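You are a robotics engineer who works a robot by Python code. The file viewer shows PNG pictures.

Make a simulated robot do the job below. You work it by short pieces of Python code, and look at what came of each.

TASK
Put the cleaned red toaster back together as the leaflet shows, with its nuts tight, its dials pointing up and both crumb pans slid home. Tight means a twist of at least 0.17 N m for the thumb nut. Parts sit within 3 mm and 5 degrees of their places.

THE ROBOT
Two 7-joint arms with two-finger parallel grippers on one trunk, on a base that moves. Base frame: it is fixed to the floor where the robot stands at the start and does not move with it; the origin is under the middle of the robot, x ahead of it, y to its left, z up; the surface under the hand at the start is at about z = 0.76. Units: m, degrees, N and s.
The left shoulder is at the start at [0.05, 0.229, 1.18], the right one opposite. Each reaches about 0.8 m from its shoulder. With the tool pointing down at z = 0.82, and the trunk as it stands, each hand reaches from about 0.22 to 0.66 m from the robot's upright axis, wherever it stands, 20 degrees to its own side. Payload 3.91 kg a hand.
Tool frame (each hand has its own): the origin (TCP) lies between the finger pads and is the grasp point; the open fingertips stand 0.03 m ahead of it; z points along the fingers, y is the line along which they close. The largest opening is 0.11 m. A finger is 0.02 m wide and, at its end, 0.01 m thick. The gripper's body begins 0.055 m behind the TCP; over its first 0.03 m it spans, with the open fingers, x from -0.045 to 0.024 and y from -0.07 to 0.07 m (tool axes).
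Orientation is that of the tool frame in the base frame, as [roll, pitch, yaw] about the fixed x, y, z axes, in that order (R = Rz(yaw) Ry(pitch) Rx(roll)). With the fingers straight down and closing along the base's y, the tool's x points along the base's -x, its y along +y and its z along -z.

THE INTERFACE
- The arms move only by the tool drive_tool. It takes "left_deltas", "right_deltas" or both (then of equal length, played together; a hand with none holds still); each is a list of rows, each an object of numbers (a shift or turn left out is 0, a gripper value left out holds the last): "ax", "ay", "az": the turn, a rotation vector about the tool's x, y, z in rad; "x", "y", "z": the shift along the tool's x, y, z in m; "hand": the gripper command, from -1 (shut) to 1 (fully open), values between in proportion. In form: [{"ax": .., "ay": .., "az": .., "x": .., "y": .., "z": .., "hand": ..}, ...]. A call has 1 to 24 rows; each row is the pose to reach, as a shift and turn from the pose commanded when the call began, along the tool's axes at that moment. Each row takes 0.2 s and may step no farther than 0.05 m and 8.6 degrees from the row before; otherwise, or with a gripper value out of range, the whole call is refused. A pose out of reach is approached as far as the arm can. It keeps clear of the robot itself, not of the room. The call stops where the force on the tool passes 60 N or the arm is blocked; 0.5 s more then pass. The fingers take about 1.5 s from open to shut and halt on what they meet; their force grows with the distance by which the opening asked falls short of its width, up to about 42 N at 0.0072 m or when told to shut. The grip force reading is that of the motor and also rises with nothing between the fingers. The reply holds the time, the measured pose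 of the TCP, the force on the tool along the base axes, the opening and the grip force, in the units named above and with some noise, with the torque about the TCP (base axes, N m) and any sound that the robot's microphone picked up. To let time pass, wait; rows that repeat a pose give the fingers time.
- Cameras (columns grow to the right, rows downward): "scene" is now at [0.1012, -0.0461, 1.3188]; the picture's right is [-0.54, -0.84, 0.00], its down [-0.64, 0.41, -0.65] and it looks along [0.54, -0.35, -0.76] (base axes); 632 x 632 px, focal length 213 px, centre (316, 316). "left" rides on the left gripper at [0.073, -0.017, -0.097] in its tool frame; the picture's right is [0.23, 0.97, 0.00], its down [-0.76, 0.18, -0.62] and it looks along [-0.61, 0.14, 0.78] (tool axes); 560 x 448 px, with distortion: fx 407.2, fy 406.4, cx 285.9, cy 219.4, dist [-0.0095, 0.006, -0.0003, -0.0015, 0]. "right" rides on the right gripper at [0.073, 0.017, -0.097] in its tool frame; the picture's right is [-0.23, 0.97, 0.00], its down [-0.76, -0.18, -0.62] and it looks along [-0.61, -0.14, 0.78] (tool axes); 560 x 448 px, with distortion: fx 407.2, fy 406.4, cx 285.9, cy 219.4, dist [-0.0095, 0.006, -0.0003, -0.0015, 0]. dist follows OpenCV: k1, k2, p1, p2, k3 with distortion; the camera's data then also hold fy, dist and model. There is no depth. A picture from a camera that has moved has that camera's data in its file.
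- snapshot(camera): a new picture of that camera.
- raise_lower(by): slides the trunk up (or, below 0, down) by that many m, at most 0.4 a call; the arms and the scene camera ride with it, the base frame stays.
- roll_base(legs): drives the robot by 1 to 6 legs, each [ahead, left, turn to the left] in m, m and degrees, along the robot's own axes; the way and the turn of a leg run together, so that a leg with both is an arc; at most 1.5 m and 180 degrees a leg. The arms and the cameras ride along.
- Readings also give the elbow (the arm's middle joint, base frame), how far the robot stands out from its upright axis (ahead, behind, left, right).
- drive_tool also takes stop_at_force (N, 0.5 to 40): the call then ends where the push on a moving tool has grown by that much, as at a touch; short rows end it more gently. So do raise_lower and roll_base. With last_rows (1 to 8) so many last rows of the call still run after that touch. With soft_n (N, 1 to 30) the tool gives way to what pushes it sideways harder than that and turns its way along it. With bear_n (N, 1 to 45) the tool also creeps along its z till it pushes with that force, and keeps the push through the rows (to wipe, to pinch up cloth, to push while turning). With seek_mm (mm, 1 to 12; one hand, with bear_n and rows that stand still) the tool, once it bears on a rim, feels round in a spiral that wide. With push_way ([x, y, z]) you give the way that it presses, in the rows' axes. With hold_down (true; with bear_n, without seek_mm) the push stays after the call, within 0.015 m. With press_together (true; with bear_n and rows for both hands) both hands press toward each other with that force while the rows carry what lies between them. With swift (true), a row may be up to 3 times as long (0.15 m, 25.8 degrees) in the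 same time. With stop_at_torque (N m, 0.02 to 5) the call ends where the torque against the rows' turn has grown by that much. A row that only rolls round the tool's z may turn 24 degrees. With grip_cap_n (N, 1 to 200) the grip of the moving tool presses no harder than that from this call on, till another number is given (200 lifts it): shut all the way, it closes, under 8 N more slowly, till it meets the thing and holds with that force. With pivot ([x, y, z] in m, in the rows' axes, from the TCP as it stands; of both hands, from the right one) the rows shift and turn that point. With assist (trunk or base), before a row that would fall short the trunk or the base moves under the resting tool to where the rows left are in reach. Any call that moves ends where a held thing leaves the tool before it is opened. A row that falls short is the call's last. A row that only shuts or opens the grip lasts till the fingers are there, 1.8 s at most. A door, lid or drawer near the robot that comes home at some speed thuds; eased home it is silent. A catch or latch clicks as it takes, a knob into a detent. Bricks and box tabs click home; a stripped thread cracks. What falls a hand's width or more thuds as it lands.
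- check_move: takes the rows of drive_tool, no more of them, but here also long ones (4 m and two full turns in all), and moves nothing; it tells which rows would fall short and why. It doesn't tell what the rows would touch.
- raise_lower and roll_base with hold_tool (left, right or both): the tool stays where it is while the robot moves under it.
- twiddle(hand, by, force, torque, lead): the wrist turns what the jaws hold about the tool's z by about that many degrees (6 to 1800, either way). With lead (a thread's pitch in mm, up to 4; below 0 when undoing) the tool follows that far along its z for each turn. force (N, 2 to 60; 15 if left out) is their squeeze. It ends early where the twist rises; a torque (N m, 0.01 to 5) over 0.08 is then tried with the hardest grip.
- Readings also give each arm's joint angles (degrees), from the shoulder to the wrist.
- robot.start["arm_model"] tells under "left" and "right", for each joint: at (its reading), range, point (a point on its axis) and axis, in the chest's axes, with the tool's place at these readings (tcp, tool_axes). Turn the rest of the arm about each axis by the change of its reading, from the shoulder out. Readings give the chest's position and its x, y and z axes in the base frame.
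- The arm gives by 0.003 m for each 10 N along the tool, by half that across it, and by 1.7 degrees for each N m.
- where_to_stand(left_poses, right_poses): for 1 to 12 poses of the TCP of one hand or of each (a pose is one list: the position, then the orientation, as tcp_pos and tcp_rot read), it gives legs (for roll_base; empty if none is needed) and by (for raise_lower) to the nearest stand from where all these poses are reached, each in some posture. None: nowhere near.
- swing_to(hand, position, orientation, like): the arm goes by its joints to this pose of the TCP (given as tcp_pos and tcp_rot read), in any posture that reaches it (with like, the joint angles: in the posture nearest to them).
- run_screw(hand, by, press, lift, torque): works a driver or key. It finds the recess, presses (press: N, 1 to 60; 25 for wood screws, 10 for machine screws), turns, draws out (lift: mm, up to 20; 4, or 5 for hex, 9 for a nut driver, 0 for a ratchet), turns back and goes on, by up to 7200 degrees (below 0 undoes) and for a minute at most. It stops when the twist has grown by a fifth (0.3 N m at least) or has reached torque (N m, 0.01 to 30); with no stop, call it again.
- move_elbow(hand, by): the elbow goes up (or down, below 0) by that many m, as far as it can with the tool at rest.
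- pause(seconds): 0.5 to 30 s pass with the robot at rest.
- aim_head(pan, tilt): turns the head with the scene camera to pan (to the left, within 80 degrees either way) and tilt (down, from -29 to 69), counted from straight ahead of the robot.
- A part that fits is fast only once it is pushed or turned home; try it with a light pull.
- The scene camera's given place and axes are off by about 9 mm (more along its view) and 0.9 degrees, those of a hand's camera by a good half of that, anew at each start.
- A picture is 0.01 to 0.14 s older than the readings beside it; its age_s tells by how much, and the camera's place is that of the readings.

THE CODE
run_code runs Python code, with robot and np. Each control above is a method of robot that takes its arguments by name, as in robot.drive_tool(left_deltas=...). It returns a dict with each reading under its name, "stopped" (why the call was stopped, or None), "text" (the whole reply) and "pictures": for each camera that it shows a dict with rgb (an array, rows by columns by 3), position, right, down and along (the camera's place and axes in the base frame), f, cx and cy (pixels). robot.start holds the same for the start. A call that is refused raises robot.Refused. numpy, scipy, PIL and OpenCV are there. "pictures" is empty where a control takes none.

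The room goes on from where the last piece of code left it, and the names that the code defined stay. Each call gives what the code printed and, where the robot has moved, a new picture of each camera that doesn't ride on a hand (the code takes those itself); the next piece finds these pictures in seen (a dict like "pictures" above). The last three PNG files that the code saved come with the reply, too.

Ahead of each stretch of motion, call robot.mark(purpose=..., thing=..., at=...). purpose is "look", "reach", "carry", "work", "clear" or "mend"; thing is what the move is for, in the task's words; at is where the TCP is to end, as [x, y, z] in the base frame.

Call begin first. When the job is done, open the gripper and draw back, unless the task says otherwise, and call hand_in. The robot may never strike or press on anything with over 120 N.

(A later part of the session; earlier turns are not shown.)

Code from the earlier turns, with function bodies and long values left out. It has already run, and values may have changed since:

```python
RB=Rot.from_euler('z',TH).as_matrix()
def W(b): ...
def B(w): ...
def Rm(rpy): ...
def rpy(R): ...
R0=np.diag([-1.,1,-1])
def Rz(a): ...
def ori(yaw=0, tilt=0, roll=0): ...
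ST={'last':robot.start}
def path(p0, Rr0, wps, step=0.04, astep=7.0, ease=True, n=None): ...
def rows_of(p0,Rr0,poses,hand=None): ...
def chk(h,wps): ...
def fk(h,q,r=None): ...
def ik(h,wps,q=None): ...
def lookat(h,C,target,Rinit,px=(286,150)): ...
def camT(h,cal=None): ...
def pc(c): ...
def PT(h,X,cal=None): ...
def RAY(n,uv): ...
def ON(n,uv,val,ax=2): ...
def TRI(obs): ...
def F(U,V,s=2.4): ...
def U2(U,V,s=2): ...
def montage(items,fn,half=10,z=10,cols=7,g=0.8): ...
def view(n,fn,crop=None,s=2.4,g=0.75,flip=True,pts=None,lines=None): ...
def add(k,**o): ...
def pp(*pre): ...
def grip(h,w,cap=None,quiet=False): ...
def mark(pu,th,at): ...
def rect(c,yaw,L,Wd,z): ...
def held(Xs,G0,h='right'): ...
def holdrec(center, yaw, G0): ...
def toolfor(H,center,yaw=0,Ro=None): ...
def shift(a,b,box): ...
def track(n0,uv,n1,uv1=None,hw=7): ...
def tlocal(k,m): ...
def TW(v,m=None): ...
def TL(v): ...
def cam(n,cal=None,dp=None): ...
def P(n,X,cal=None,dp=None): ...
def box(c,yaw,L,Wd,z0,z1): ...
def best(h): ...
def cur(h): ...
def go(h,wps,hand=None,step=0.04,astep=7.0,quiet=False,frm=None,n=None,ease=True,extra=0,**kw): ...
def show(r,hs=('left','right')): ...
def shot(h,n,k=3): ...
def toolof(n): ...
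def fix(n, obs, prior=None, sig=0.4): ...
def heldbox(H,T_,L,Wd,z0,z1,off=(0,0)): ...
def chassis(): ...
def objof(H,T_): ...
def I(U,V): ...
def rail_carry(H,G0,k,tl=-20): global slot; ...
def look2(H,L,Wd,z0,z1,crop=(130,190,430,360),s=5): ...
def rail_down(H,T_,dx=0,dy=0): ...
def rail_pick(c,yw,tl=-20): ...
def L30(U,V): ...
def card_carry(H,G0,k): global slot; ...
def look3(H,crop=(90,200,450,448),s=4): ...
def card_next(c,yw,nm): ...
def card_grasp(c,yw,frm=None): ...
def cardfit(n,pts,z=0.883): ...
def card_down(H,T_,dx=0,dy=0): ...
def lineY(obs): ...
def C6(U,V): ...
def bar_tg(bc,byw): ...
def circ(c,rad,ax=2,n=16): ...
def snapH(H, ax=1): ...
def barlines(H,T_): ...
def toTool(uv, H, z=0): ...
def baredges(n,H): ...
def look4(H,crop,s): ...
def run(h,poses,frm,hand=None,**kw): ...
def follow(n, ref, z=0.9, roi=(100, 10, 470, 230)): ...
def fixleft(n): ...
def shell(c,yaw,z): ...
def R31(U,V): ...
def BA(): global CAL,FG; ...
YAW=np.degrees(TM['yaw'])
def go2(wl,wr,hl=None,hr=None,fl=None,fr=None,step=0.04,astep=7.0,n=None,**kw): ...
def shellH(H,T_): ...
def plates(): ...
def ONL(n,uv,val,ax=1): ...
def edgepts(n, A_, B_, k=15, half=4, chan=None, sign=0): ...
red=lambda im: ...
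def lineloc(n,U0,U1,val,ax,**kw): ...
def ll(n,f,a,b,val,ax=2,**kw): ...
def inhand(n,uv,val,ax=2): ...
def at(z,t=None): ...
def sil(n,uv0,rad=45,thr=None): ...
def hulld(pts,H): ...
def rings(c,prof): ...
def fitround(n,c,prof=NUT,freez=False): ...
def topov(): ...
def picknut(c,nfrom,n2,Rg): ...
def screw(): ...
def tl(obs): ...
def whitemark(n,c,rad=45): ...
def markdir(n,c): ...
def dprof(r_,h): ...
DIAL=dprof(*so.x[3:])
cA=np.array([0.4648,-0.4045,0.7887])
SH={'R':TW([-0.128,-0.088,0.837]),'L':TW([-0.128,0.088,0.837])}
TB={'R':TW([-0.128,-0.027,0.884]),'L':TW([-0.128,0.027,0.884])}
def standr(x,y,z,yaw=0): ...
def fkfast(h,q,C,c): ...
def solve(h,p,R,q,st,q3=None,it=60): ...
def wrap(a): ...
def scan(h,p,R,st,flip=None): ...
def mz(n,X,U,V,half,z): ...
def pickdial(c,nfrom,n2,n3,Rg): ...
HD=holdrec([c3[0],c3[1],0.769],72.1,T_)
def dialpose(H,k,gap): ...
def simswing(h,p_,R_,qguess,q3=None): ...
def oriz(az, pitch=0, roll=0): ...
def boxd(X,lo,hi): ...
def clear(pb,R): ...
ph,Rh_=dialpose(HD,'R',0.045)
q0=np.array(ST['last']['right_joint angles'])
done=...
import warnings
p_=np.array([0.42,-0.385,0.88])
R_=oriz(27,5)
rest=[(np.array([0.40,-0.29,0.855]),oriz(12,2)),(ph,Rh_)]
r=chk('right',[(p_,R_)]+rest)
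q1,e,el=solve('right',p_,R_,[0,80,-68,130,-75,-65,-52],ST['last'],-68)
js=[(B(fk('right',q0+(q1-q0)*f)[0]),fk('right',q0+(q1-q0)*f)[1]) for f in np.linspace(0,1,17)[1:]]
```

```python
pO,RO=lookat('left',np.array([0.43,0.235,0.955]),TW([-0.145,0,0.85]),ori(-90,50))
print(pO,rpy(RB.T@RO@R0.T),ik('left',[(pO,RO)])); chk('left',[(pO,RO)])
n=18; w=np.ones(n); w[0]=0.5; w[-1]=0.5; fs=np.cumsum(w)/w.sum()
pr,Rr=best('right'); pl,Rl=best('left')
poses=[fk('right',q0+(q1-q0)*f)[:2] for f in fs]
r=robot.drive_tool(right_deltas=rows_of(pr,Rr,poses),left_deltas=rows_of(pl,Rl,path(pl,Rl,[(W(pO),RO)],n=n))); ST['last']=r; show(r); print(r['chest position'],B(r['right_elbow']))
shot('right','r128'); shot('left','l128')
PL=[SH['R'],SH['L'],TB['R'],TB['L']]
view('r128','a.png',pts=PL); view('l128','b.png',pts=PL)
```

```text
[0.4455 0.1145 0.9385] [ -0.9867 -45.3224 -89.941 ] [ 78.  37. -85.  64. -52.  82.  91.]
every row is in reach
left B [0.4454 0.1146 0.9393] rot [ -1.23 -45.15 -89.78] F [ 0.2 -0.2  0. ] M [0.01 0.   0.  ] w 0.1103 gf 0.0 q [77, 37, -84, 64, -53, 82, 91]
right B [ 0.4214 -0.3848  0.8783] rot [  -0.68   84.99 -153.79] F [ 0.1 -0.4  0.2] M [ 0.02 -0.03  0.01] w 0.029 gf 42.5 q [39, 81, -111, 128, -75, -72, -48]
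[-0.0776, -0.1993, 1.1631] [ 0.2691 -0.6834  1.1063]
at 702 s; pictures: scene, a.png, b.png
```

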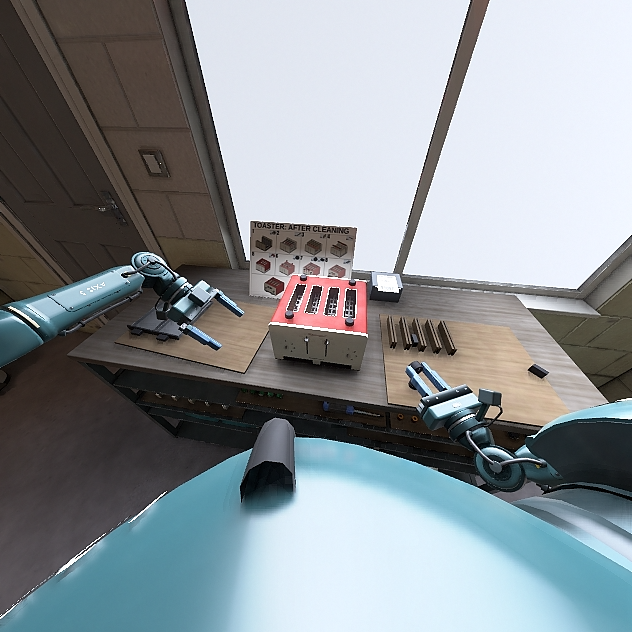

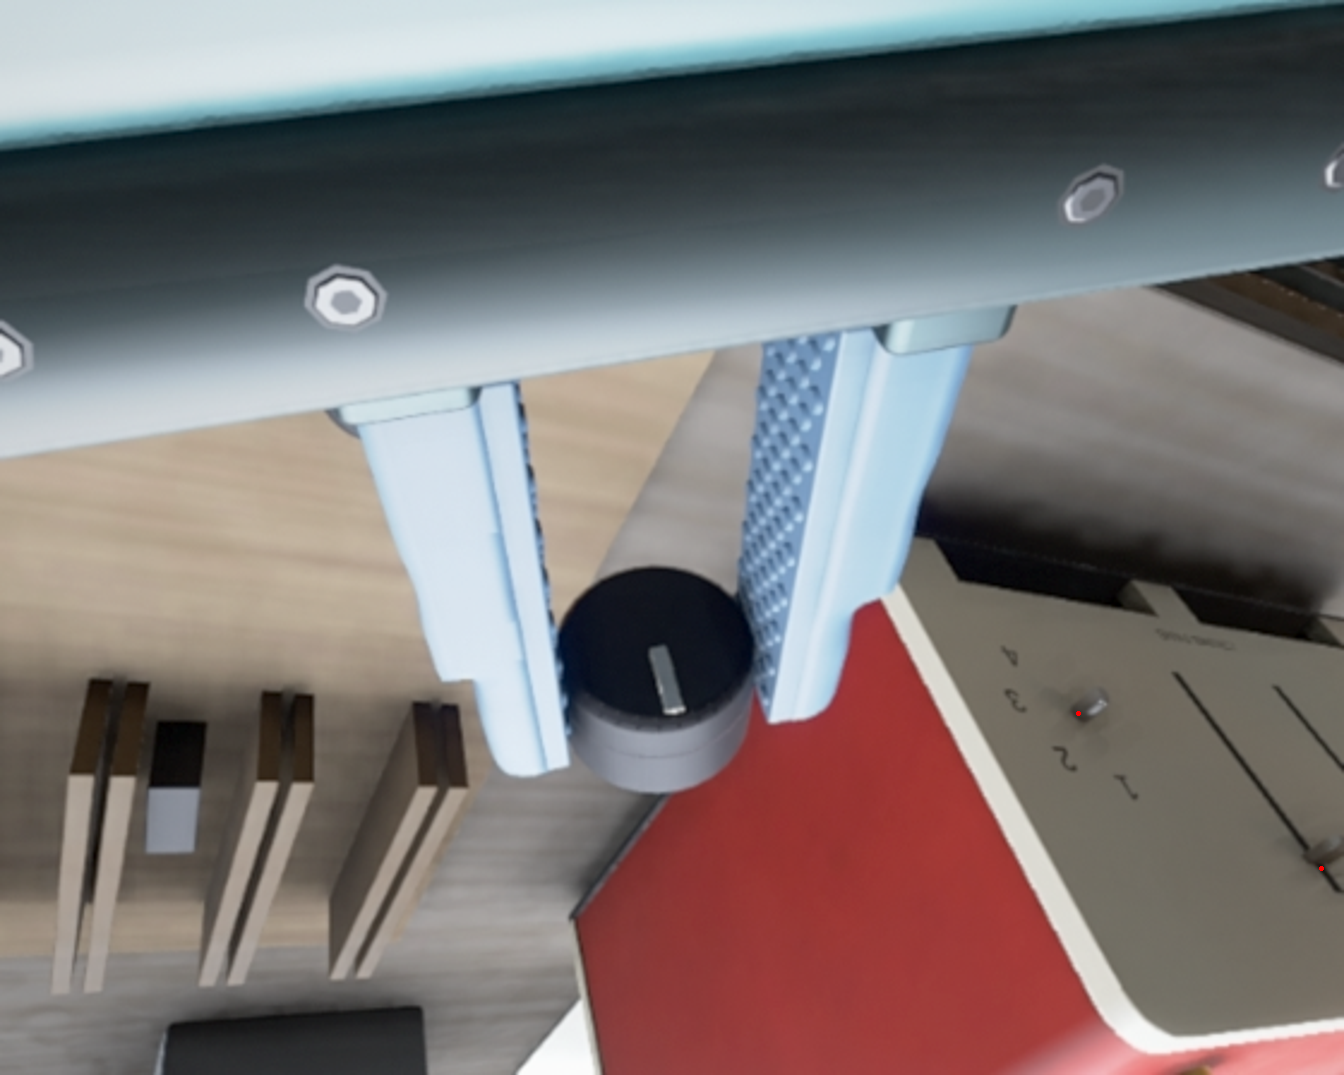

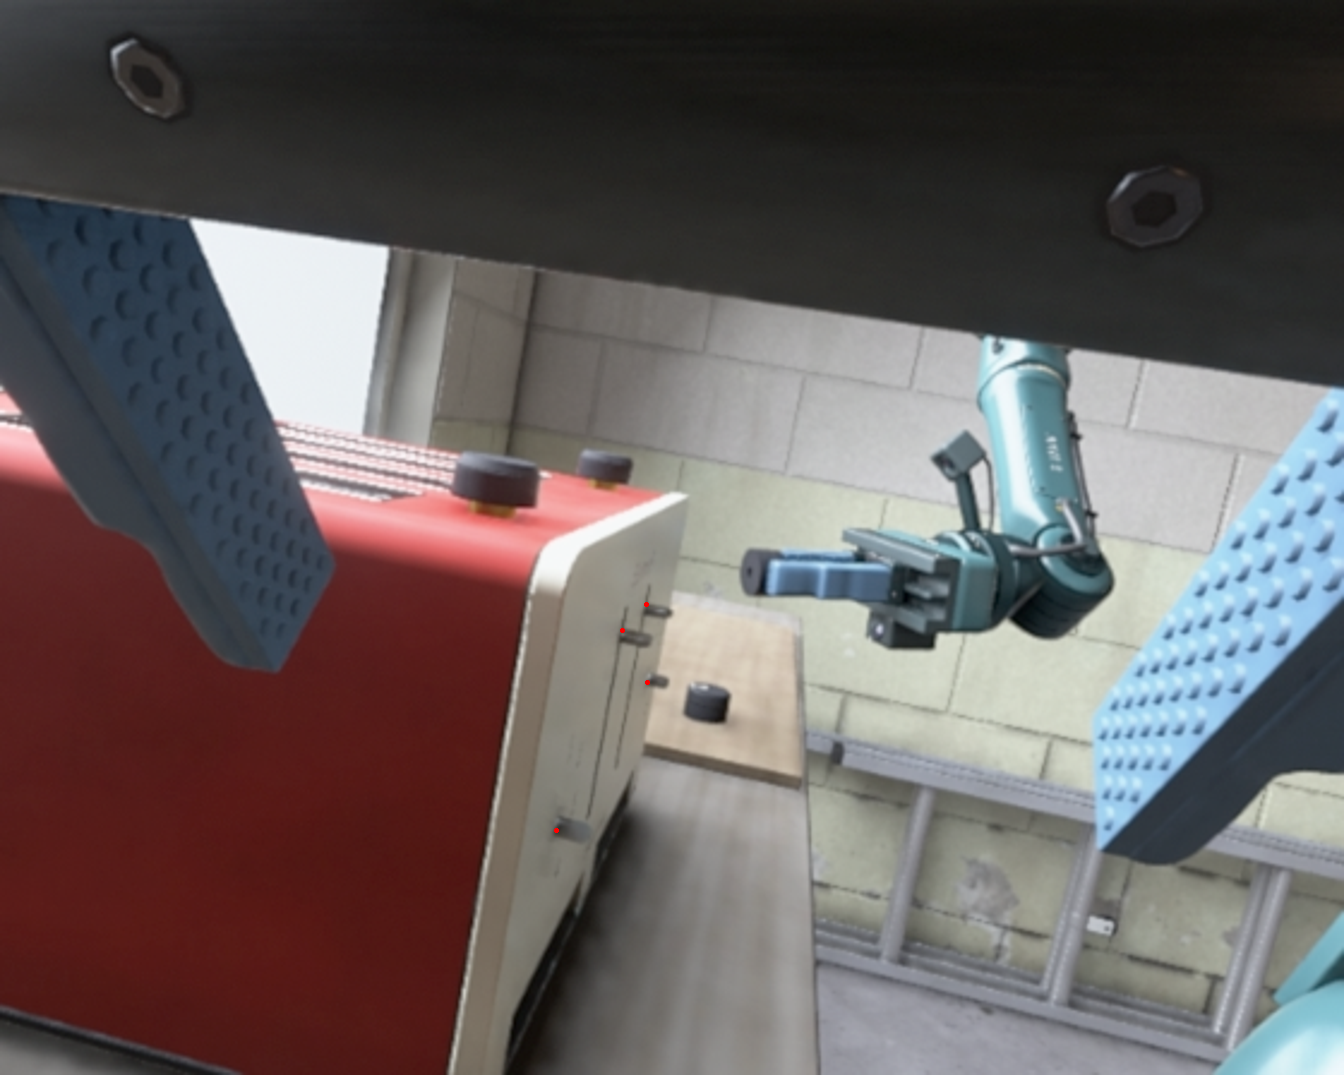

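```python
ph,Rh_=dialpose(HD,'R',0.035)
wps=[(np.array([0.402,-0.29,0.855]),oriz(12,2)),(ph+[-0.008,-0.012,0.002],Rh_),(ph,Rh_)]
r=chk('right',wps)
if 'every' in r['text']:
    r=go('right',wps,step=0.03,astep=5); print(r['chest position'],B(r['right_elbow']))
    shot('right','r129'); shot('left','l129'); T_=toolof('r129'); print(TL(objof(HD,T_)[0]))
    view('r129','a.png',pts=PL); view('l129','b.png',crop=(215,230,335,360),s=8,pts=PL)
```

```text
every row is in reach
right B [ 0.4125 -0.2093  0.8389] rot [  47.55   89.28 -131.79] F [-0.8 -0.6 -0.6] M [0.01 0.02 0.01] w 0.029 gf 41.8 q [22, 30, -86, 109, -63, -102, -81]
[-0.0763, -0.1981, 1.1611] [ 0.283  -0.5003  0.9018]
[-0.1642 -0.0866  0.838 ]
at 704 s; pictures: scene, a.png, b.png
```

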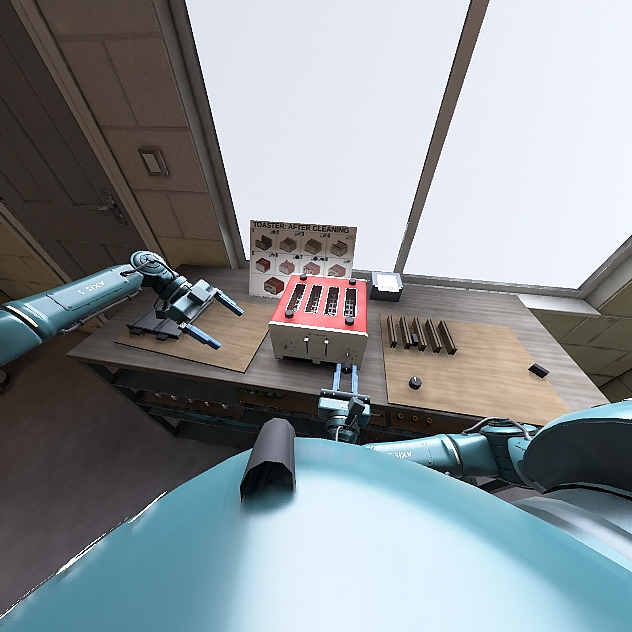

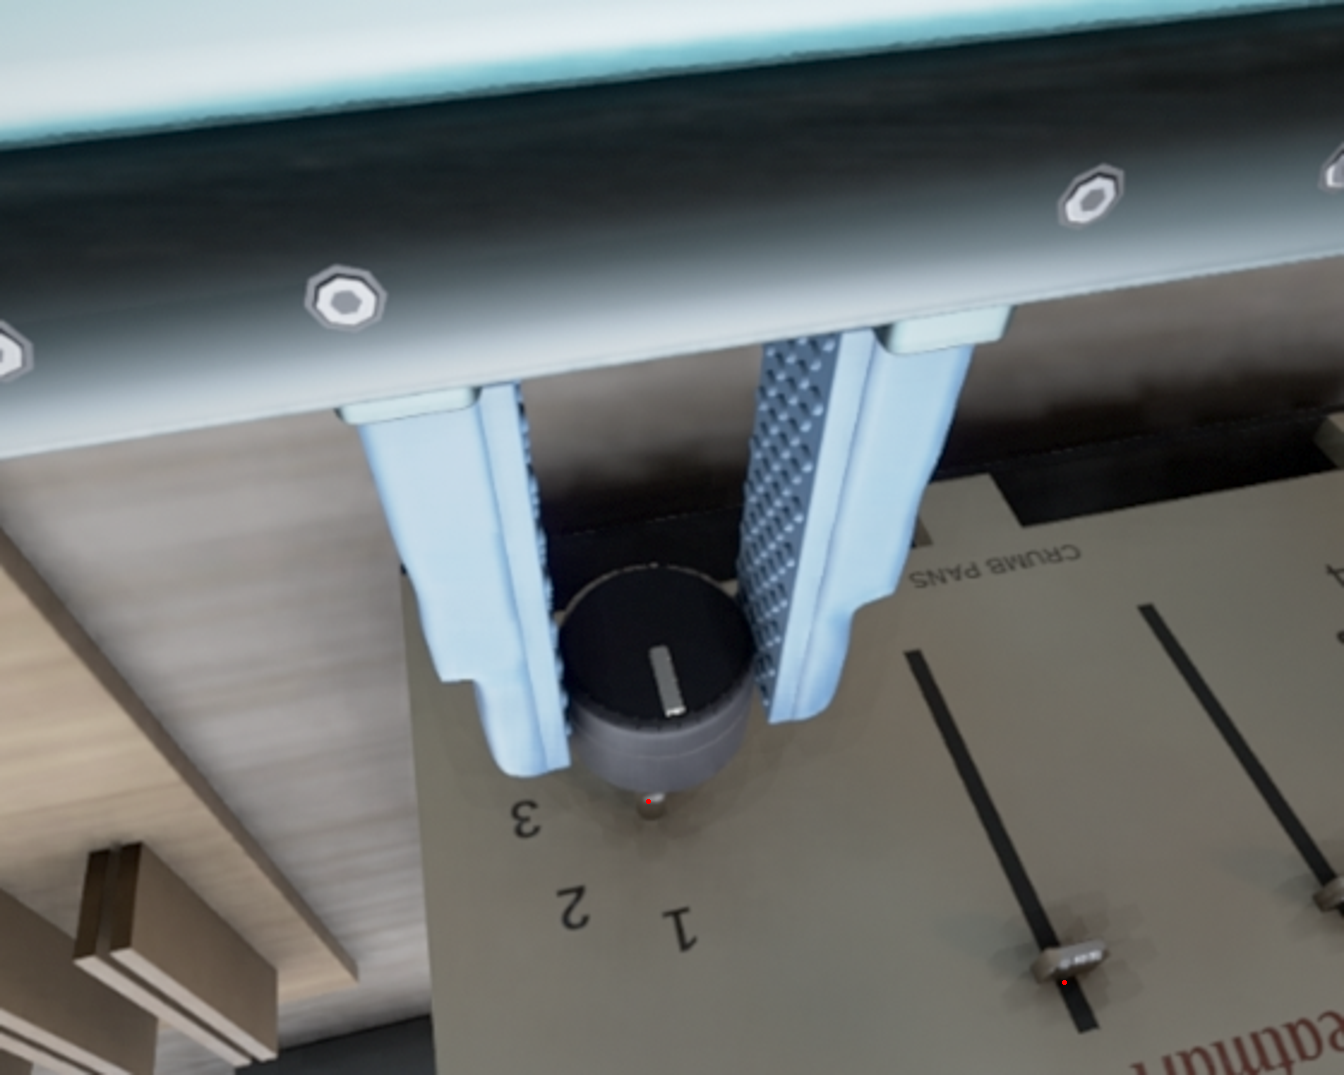

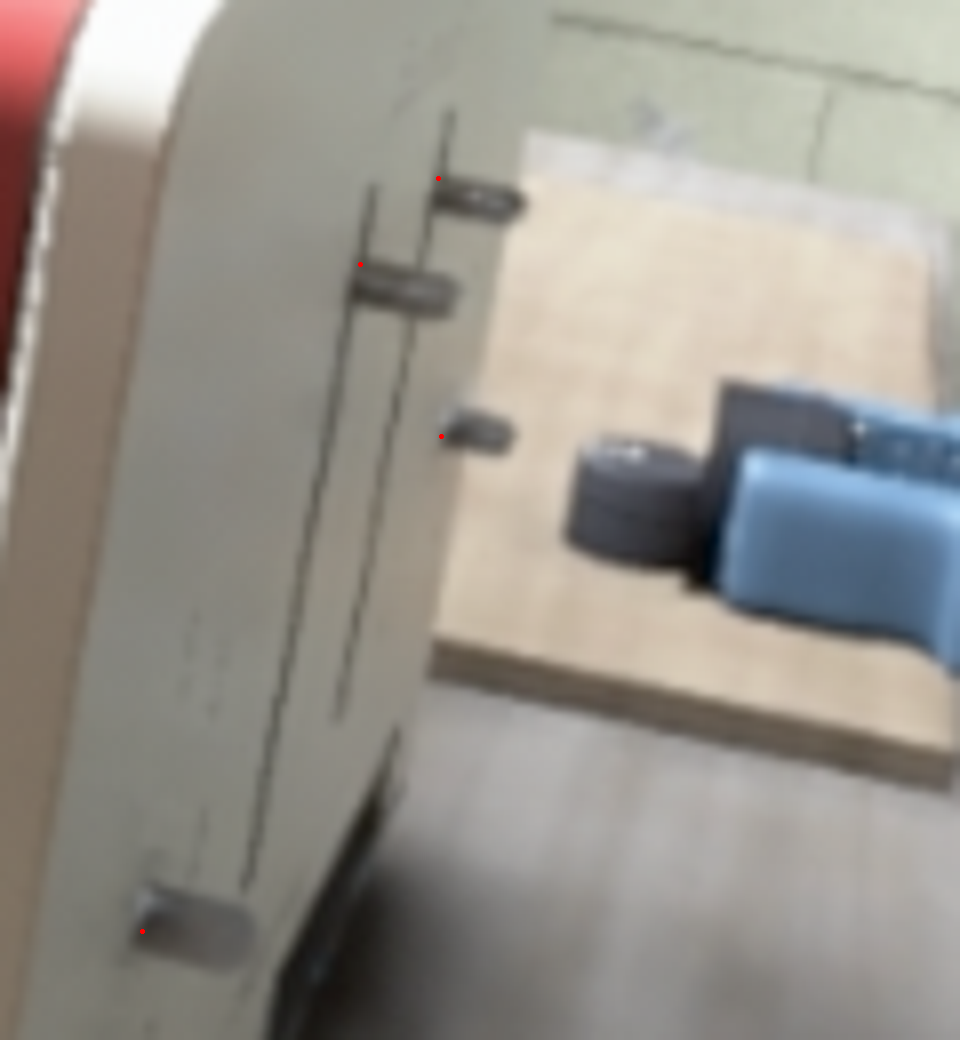

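```python
fb=view('l129','b.png',crop=(255,262,330,312),s=16,g=0.7)
fa=view('r129','a.png',crop=(200,300,320,420),s=9,g=0.55)
fc=view('r129','c.png',crop=(360,260,560,448),s=5.5,g=0.55)
```

```text
at 704 s; pictures: b.png, a.png, c.png
```

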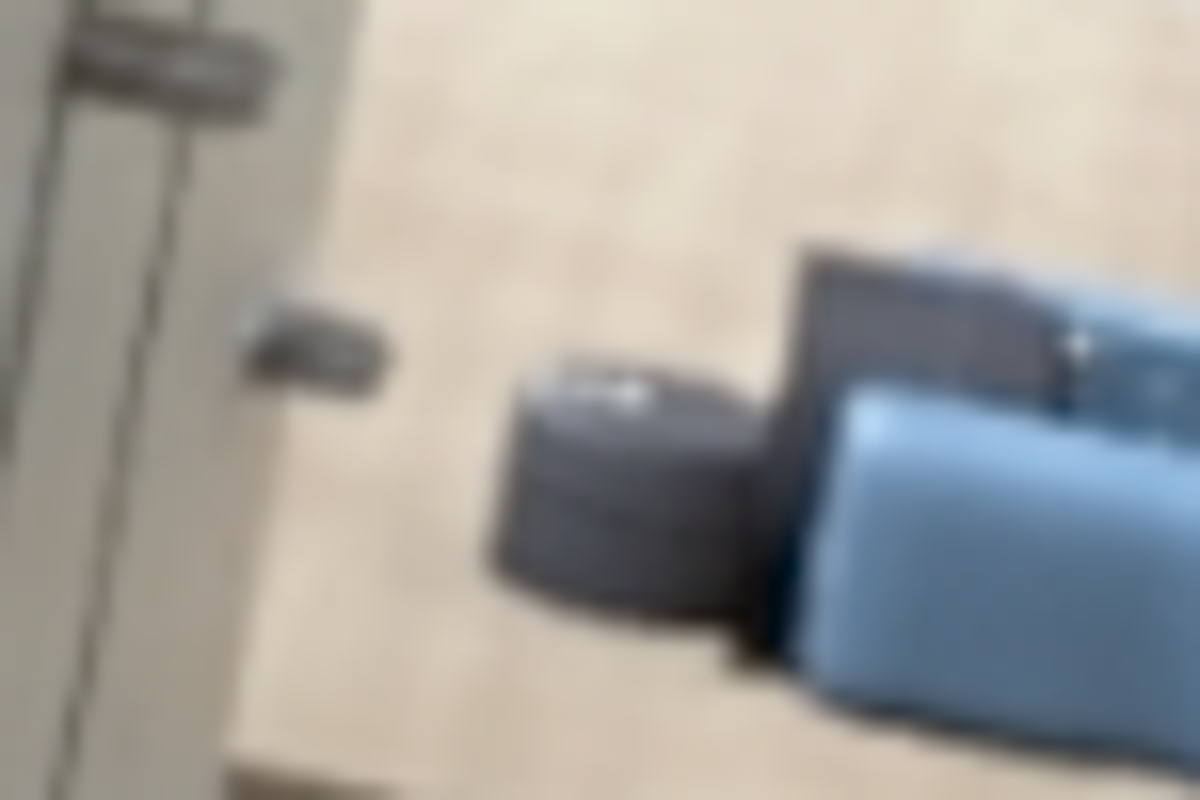

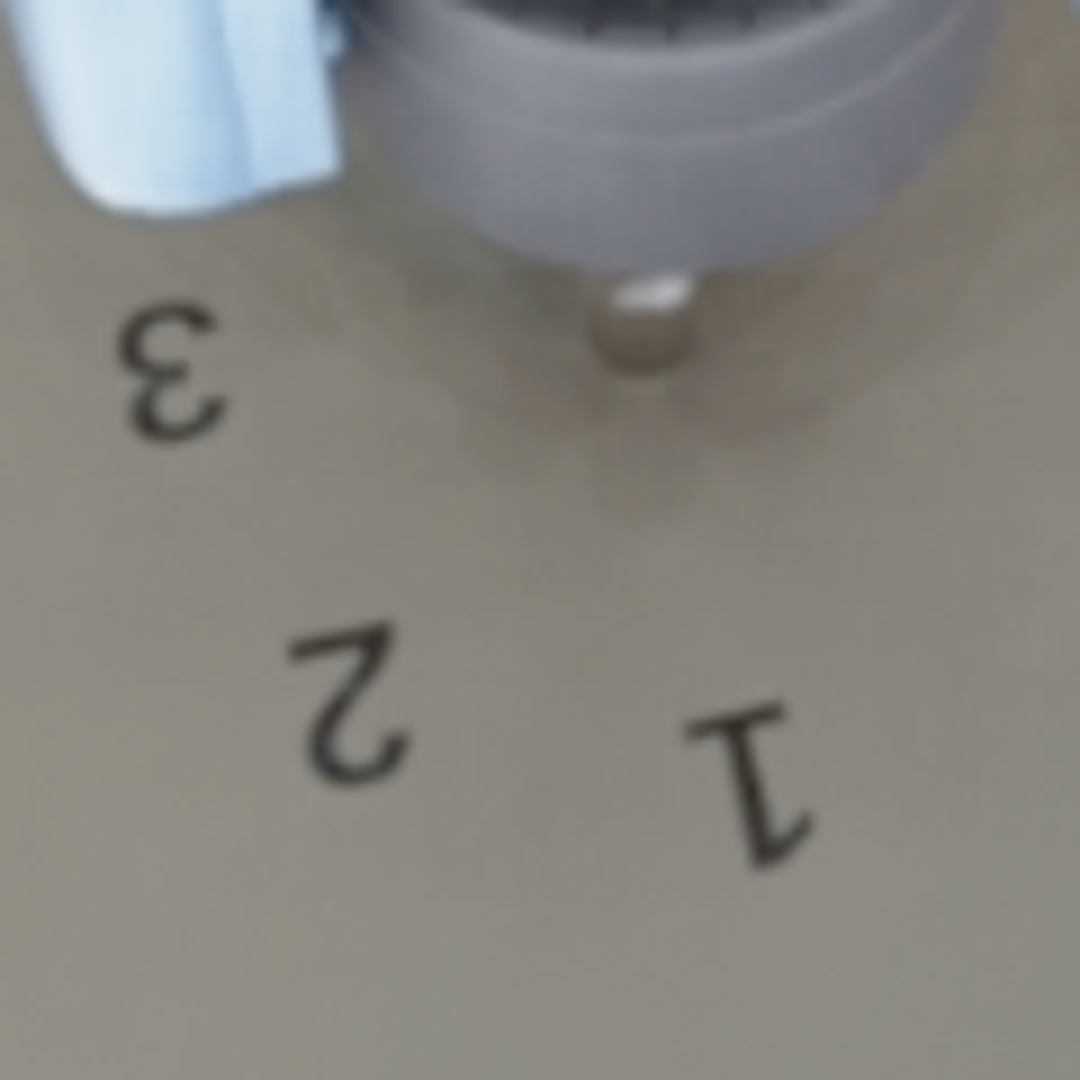

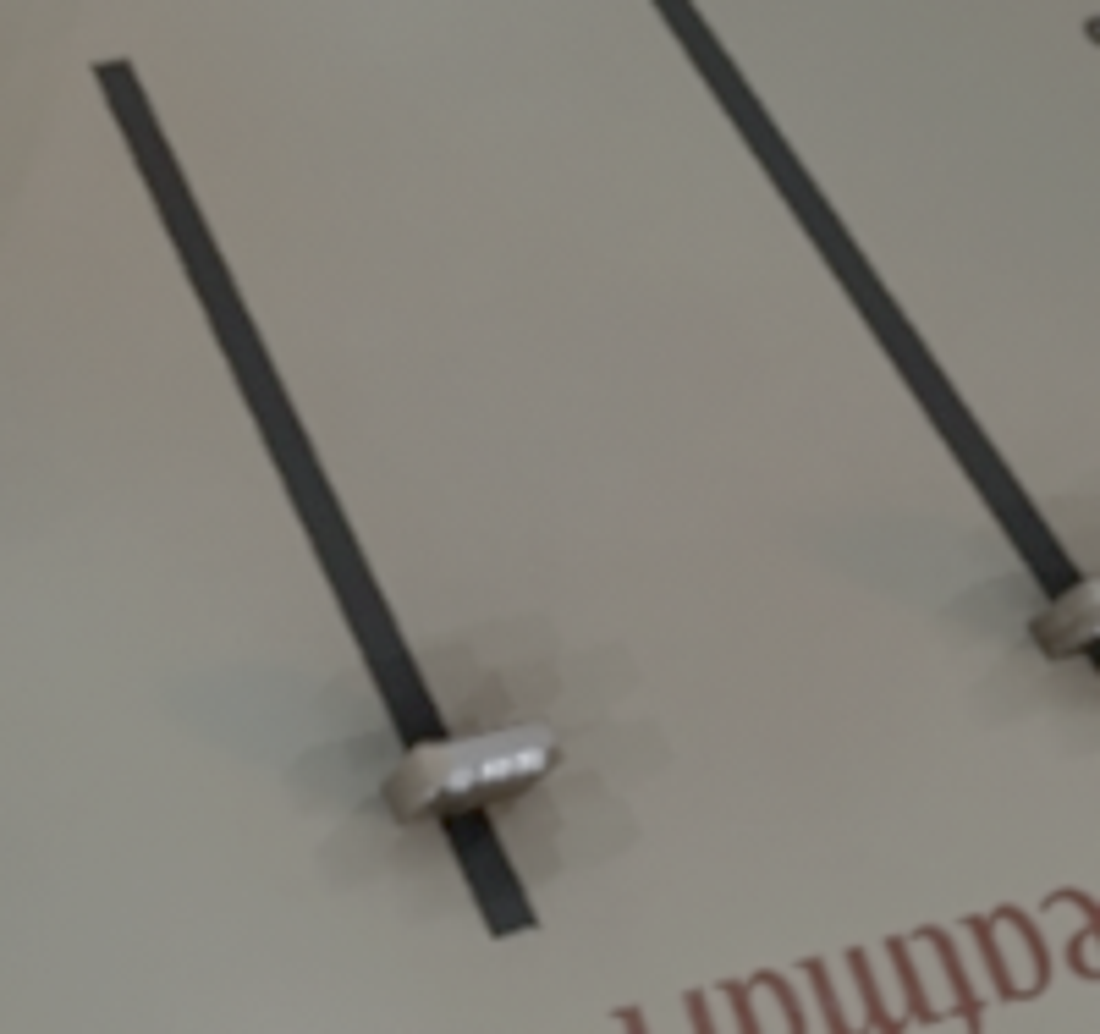

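```python
print('left: shaft base',ONL('l129',fb(250,338),-0.0875,1),'tip',ONL('l129',fb(388,360),-0.0875,1),'top',ONL('l129',fb(330,308),-0.0875,1),'bot',ONL('l129',fb(320,391),-0.0875,1))
print('left: dial top',ONL('l129',fb(803,245),-0.0865,1),'bot',ONL('l129',fb(728,667),-0.0865,1))
for x in (-0.128,-0.129):
    print(x,'right: shaft base top edge',ONL('r129',fa(645,380),x,0),'L',ONL('r129',fa(590,330),x,0),'R',ONL('r129',fa(698,335),x,0),'3',ONL('r129',fa(170,372),x,0),'1',ONL('r129',fa(752,785),x,0))
    print('   slot',ONL('r129',fc(110,63),x,0),ONL('r129',fc(517,932),x,0),'tab base',ONL('r129',fc(392,800),x,0),ONL('r129',fc(405,822),x,0))
print('slotbot tri',tl({'r129':fc(110,63),'r128':F(1178,674)}),'3',tl({'r129':fa(170,372),'r128':F(1016,700)}))
print('tab tip',tl({'r129':fc(500,760),'l129':np.array([560,448])-np.array([215+522/8,230+204/8])}))
o,Ro=objof(HD,T_); print(TL(o),np.round(Rz(-YAW)@Ro,4))
F_=lambda U,V:np.array([560,448])-np.array([215+U/8,230+V/8])
for nm,u,y in (('tabR base',(435,192),-0.027),('tabR tip',(525,204),-0.027),('tabL base',(352,280),0.027),('tabL tip',(459,297),0.027),('shL base',(140,912),0.0875),('shL tip',(252,938),0.0875)): print(nm,ONL('l129',F_(*u),y,1))
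```

```text
left: shaft base [-0.1282 -0.0875  0.8388] tip [-0.1379 -0.0875  0.8394] top [-0.1333 -0.0875  0.8421] bot [-0.1337 -0.0875  0.8362]
left: dial top [-0.1642 -0.0865  0.8535] bot [-0.1648 -0.0865  0.8235]
-0.128 right: shaft base top edge [-0.128  -0.0881  0.841 ] L [-0.128  -0.0902  0.8379] R [-0.128  -0.085   0.8393] 3 [-0.128  -0.1111  0.8355] 1 [-0.128  -0.0876  0.8614]
   slot [-0.128  -0.0268  0.8162] [-0.128  -0.0266  0.8917] tab base [-0.128  -0.0311  0.8815] [-0.128  -0.0309  0.8831]
-0.129 right: shaft base top edge [-0.129  -0.0882  0.8415] L [-0.129  -0.0903  0.8383] R [-0.129  -0.0851  0.8397] 3 [-0.129  -0.111   0.8359] 1 [-0.129  -0.0877  0.8617]
   slot [-0.129  -0.0272  0.8168] [-0.129  -0.027   0.8918] tab base [-0.129  -0.0315  0.8817] [-0.129  -0.0313  0.8833]
slotbot tri (array([-0.1285, -0.027 ,  0.8165]), {'r129': array([-0., -0.]), 'r128': array([0., 0.])}) 3 (array([-0.1282, -0.1111,  0.8352]), {'r129': array([0.3, 0.7]), 'r128': array([-0.2, -0.5])})
tab tip (array([-0.1384, -0.0269,  0.8829]), {'r129': array([-0.1, -0.5]), 'l129': array([-0. , -0.2])})
[-0.1642 -0.0866  0.838 ] [[ 0.0038 -0.001  -1.    ]
 [ 0.0009  1.     -0.001 ]
 [ 1.     -0.0009  0.0038]]
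tabR base [-0.1279 -0.027   0.8823]
tabR tip [-0.1387 -0.027   0.8831]
tabL base [-0.1274  0.027   0.8822]
tabL tip [-0.1385  0.027   0.8828]
shL base [-0.1274  0.0875  0.8384]
shL tip [-0.1373  0.0875  0.8385]
at 704 s; pictures: none, as the robot has not moved
```

```python
SH={'R':TW([-0.128,-0.0877,0.8383]),'L':TW([-0.128,0.0877,0.8383])}; TB={'R':TW([-0.128,-0.027,0.8825]),'L':TW([-0.128,0.027,0.8825])}; PL=[SH['R'],SH['L'],TB['R'],TB['L']]
def dialrings(H,T0):
    o,Ro=objof(H,T0); return [np.array(circ(np.array([0,0,z]),0.0148))@Ro.T+o for z in(0,0.0175)]
r=run('right',[dialpose(HD,'R',g) for g in (0.028,0.02,0.014,0.011,0.008,0.005,0.002,-0.001,-0.003)],T_,stop_at_force=6)
shot('right','r130'); shot('left','l130'); T_=toolof('r130'); print(TL(objof(HD,T_)[0]))
view('r130','a.png',g=0.6,lines=dialrings(HD,T_)); fb=view('l130','b.png',crop=(240,250,330,312),s=13,g=0.7)
```

```text
STOPPED: stopped in row 9 (right hand): the force on the tool changed by as much as was asked; the commanded pose now lies on the row's line, as far along as the tool got
right B [ 0.4489 -0.21    0.8386] rot [  76.3    89.73 -103.1 ] F [-0.8  1.2 -0.9] M [ 0.05  0.04 -0.06] w 0.029 gf 42.3 q [25, 31, -83, 106, -60, -97, -80]
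  > heard: snap
  > stopped in row 9 (right hand): the force on the tool changed by as much as was asked; the commanded pose now lies on the row's line, as far along as the tool got
[-0.1279 -0.0879  0.8379]
at 706 s; pictures: scene, a.png, b.png
```

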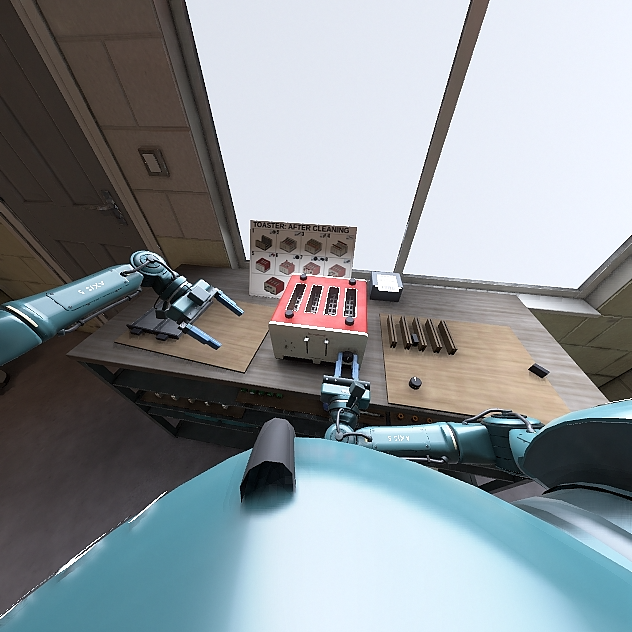

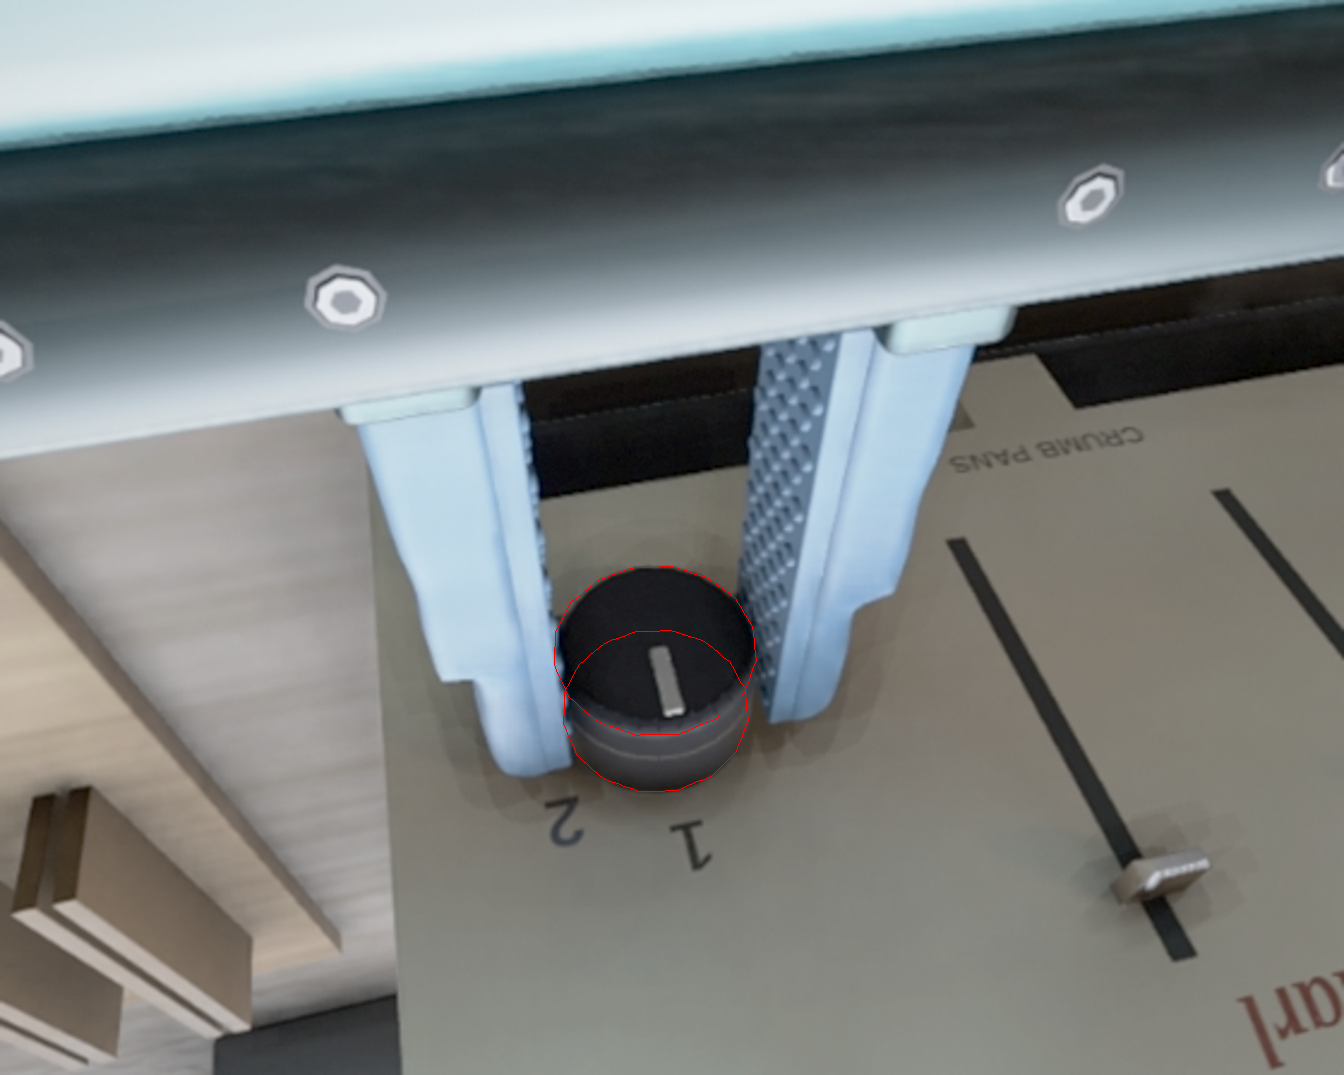

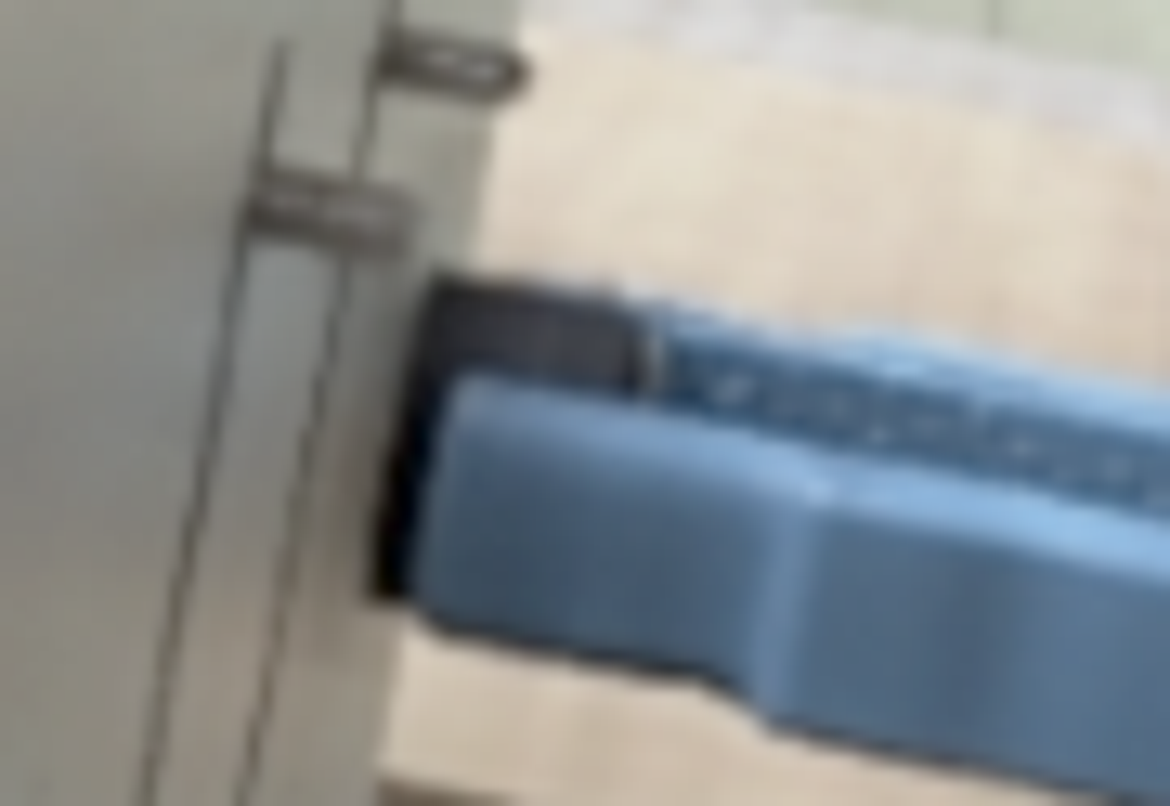

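```python
mark('work','dial',T_[0])
def pull(h='right',f=3):
    r=robot.drive_tool(**{h+'_deltas':[dict(z=-d) for d in (0.0007,0.0014,0.0021,0.0028,0.0035)]},stop_at_force=f); ST['last']=r; show(r,(h,)); return r
r=pull()
shot('right','r131'); shot('left','l131'); T_=toolof('r131'); print(TL(objof(HD,T_)[0]))
fb=view('l131','b.png',crop=(240,250,330,312),s=13,g=0.7)
```

```text
STOPPED: stopped in row 3 (right hand): the force on the tool changed by as much as was asked; the commanded pose now lies on the row's line, as far along as the tool got
right B [ 0.4489 -0.2099  0.8386] rot [  78.13   89.81 -101.4 ] F [ 0.5  0.3 -0.8] M [-0.02  0.01 -0.02] w 0.029 gf 42.1 q [25, 31, -83, 106, -60, -97, -80]
  > stopped in row 3 (right hand): the force on the tool changed by as much as was asked; the commanded pose now lies on the row's line, as far along as the tool got
[-0.1279 -0.0879  0.8379]
at 708 s; pictures: scene, b.png
```

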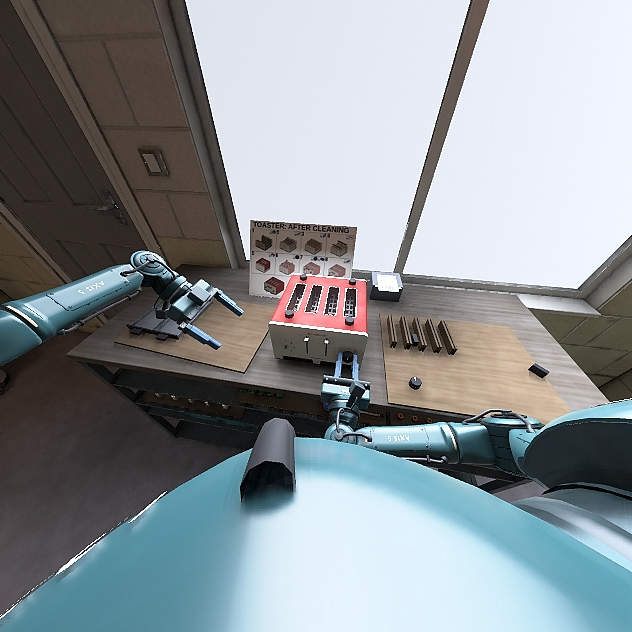

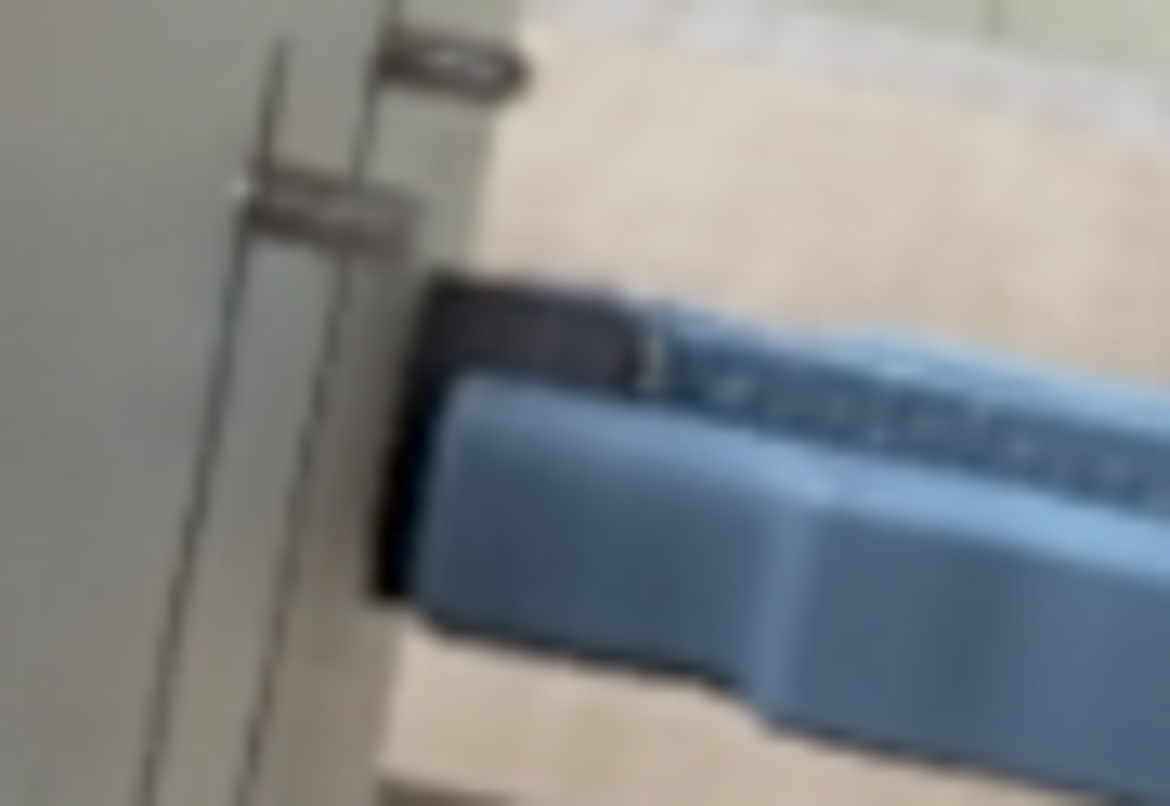

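```python
def pathclear(h,wps,frm=None):
    p0,R0_=best(h) if frm is None else (W(frm[0]),frm[1])
    return np.round(np.array([clear(B(p),R) for p,R in path(p0,R0_,[(W(w[0]),w[1]) for w in wps],0.015,3,False)[3:]]).min(0),3)
p,R=cur('right'); Rg=ori(192.8,0)
wps=[(p+[-0.03,0,0],R),(np.array([0.42,-0.28,0.855]),oriz(3,20)),(np.array([0.445,-0.375,0.875]),oriz(9,58)),(cA+[0,0,0.08],Rg)]
print(pathclear('right',wps),[ik('right',wps[:i]) for i in (1,2,3,4)]); r=chk('right',wps)
if 'every' in r['text']:
    mark('clear','dial',p+[-0.03,0,0]); grip('right',0.046,quiet=True)
    mark('reach','dial',cA+[0,0,0.016])
    r=go('right',wps,step=0.03,astep=6); print(B(r['right_elbow']))
    shot('right','r132'); shot('left','l132')
    c,_=fitround('r132',cA,DIAL); print(c,_,markdir('r132',c))
    view('r132','a.png',lines=[circ(c-[0,0,dz],r_) for dz,r_ in DIAL])
    fb=view('l132','b.png',crop=(240,250,330,312),s=13,g=0.7)
```

```text
[0.016 0.035 0.094] [array([  22.,   30.,  -85.,  108.,  -63., -101.,  -81.]), array([ 21.,  48., -79., 131., -41., -95., -84.]), array([  33.,   80.,  -62.,  139.,   30.,  -71., -100.]), array([  44.,   74.,  -58.,  118.,   74.,  -84., -131.])]
every row is in reach
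right B [ 0.4649 -0.4041  0.8703] rot [   0.16    0.04 -167.24] F [-0.7 -0.7 -0.3] M [0.04 0.01 0.01] w 0.0457 gf 0.0 q [42, 73, -56, 118, 74, -85, -132]
[ 0.3012 -0.6571  1.093 ]
[ 0.4652 -0.4039  0.7887] 0.12 (np.float64(12.9), np.float64(12.8), array([ 0.4723, -0.4023,  0.7887]))
at 712 s; pictures: scene, a.png, b.png
```

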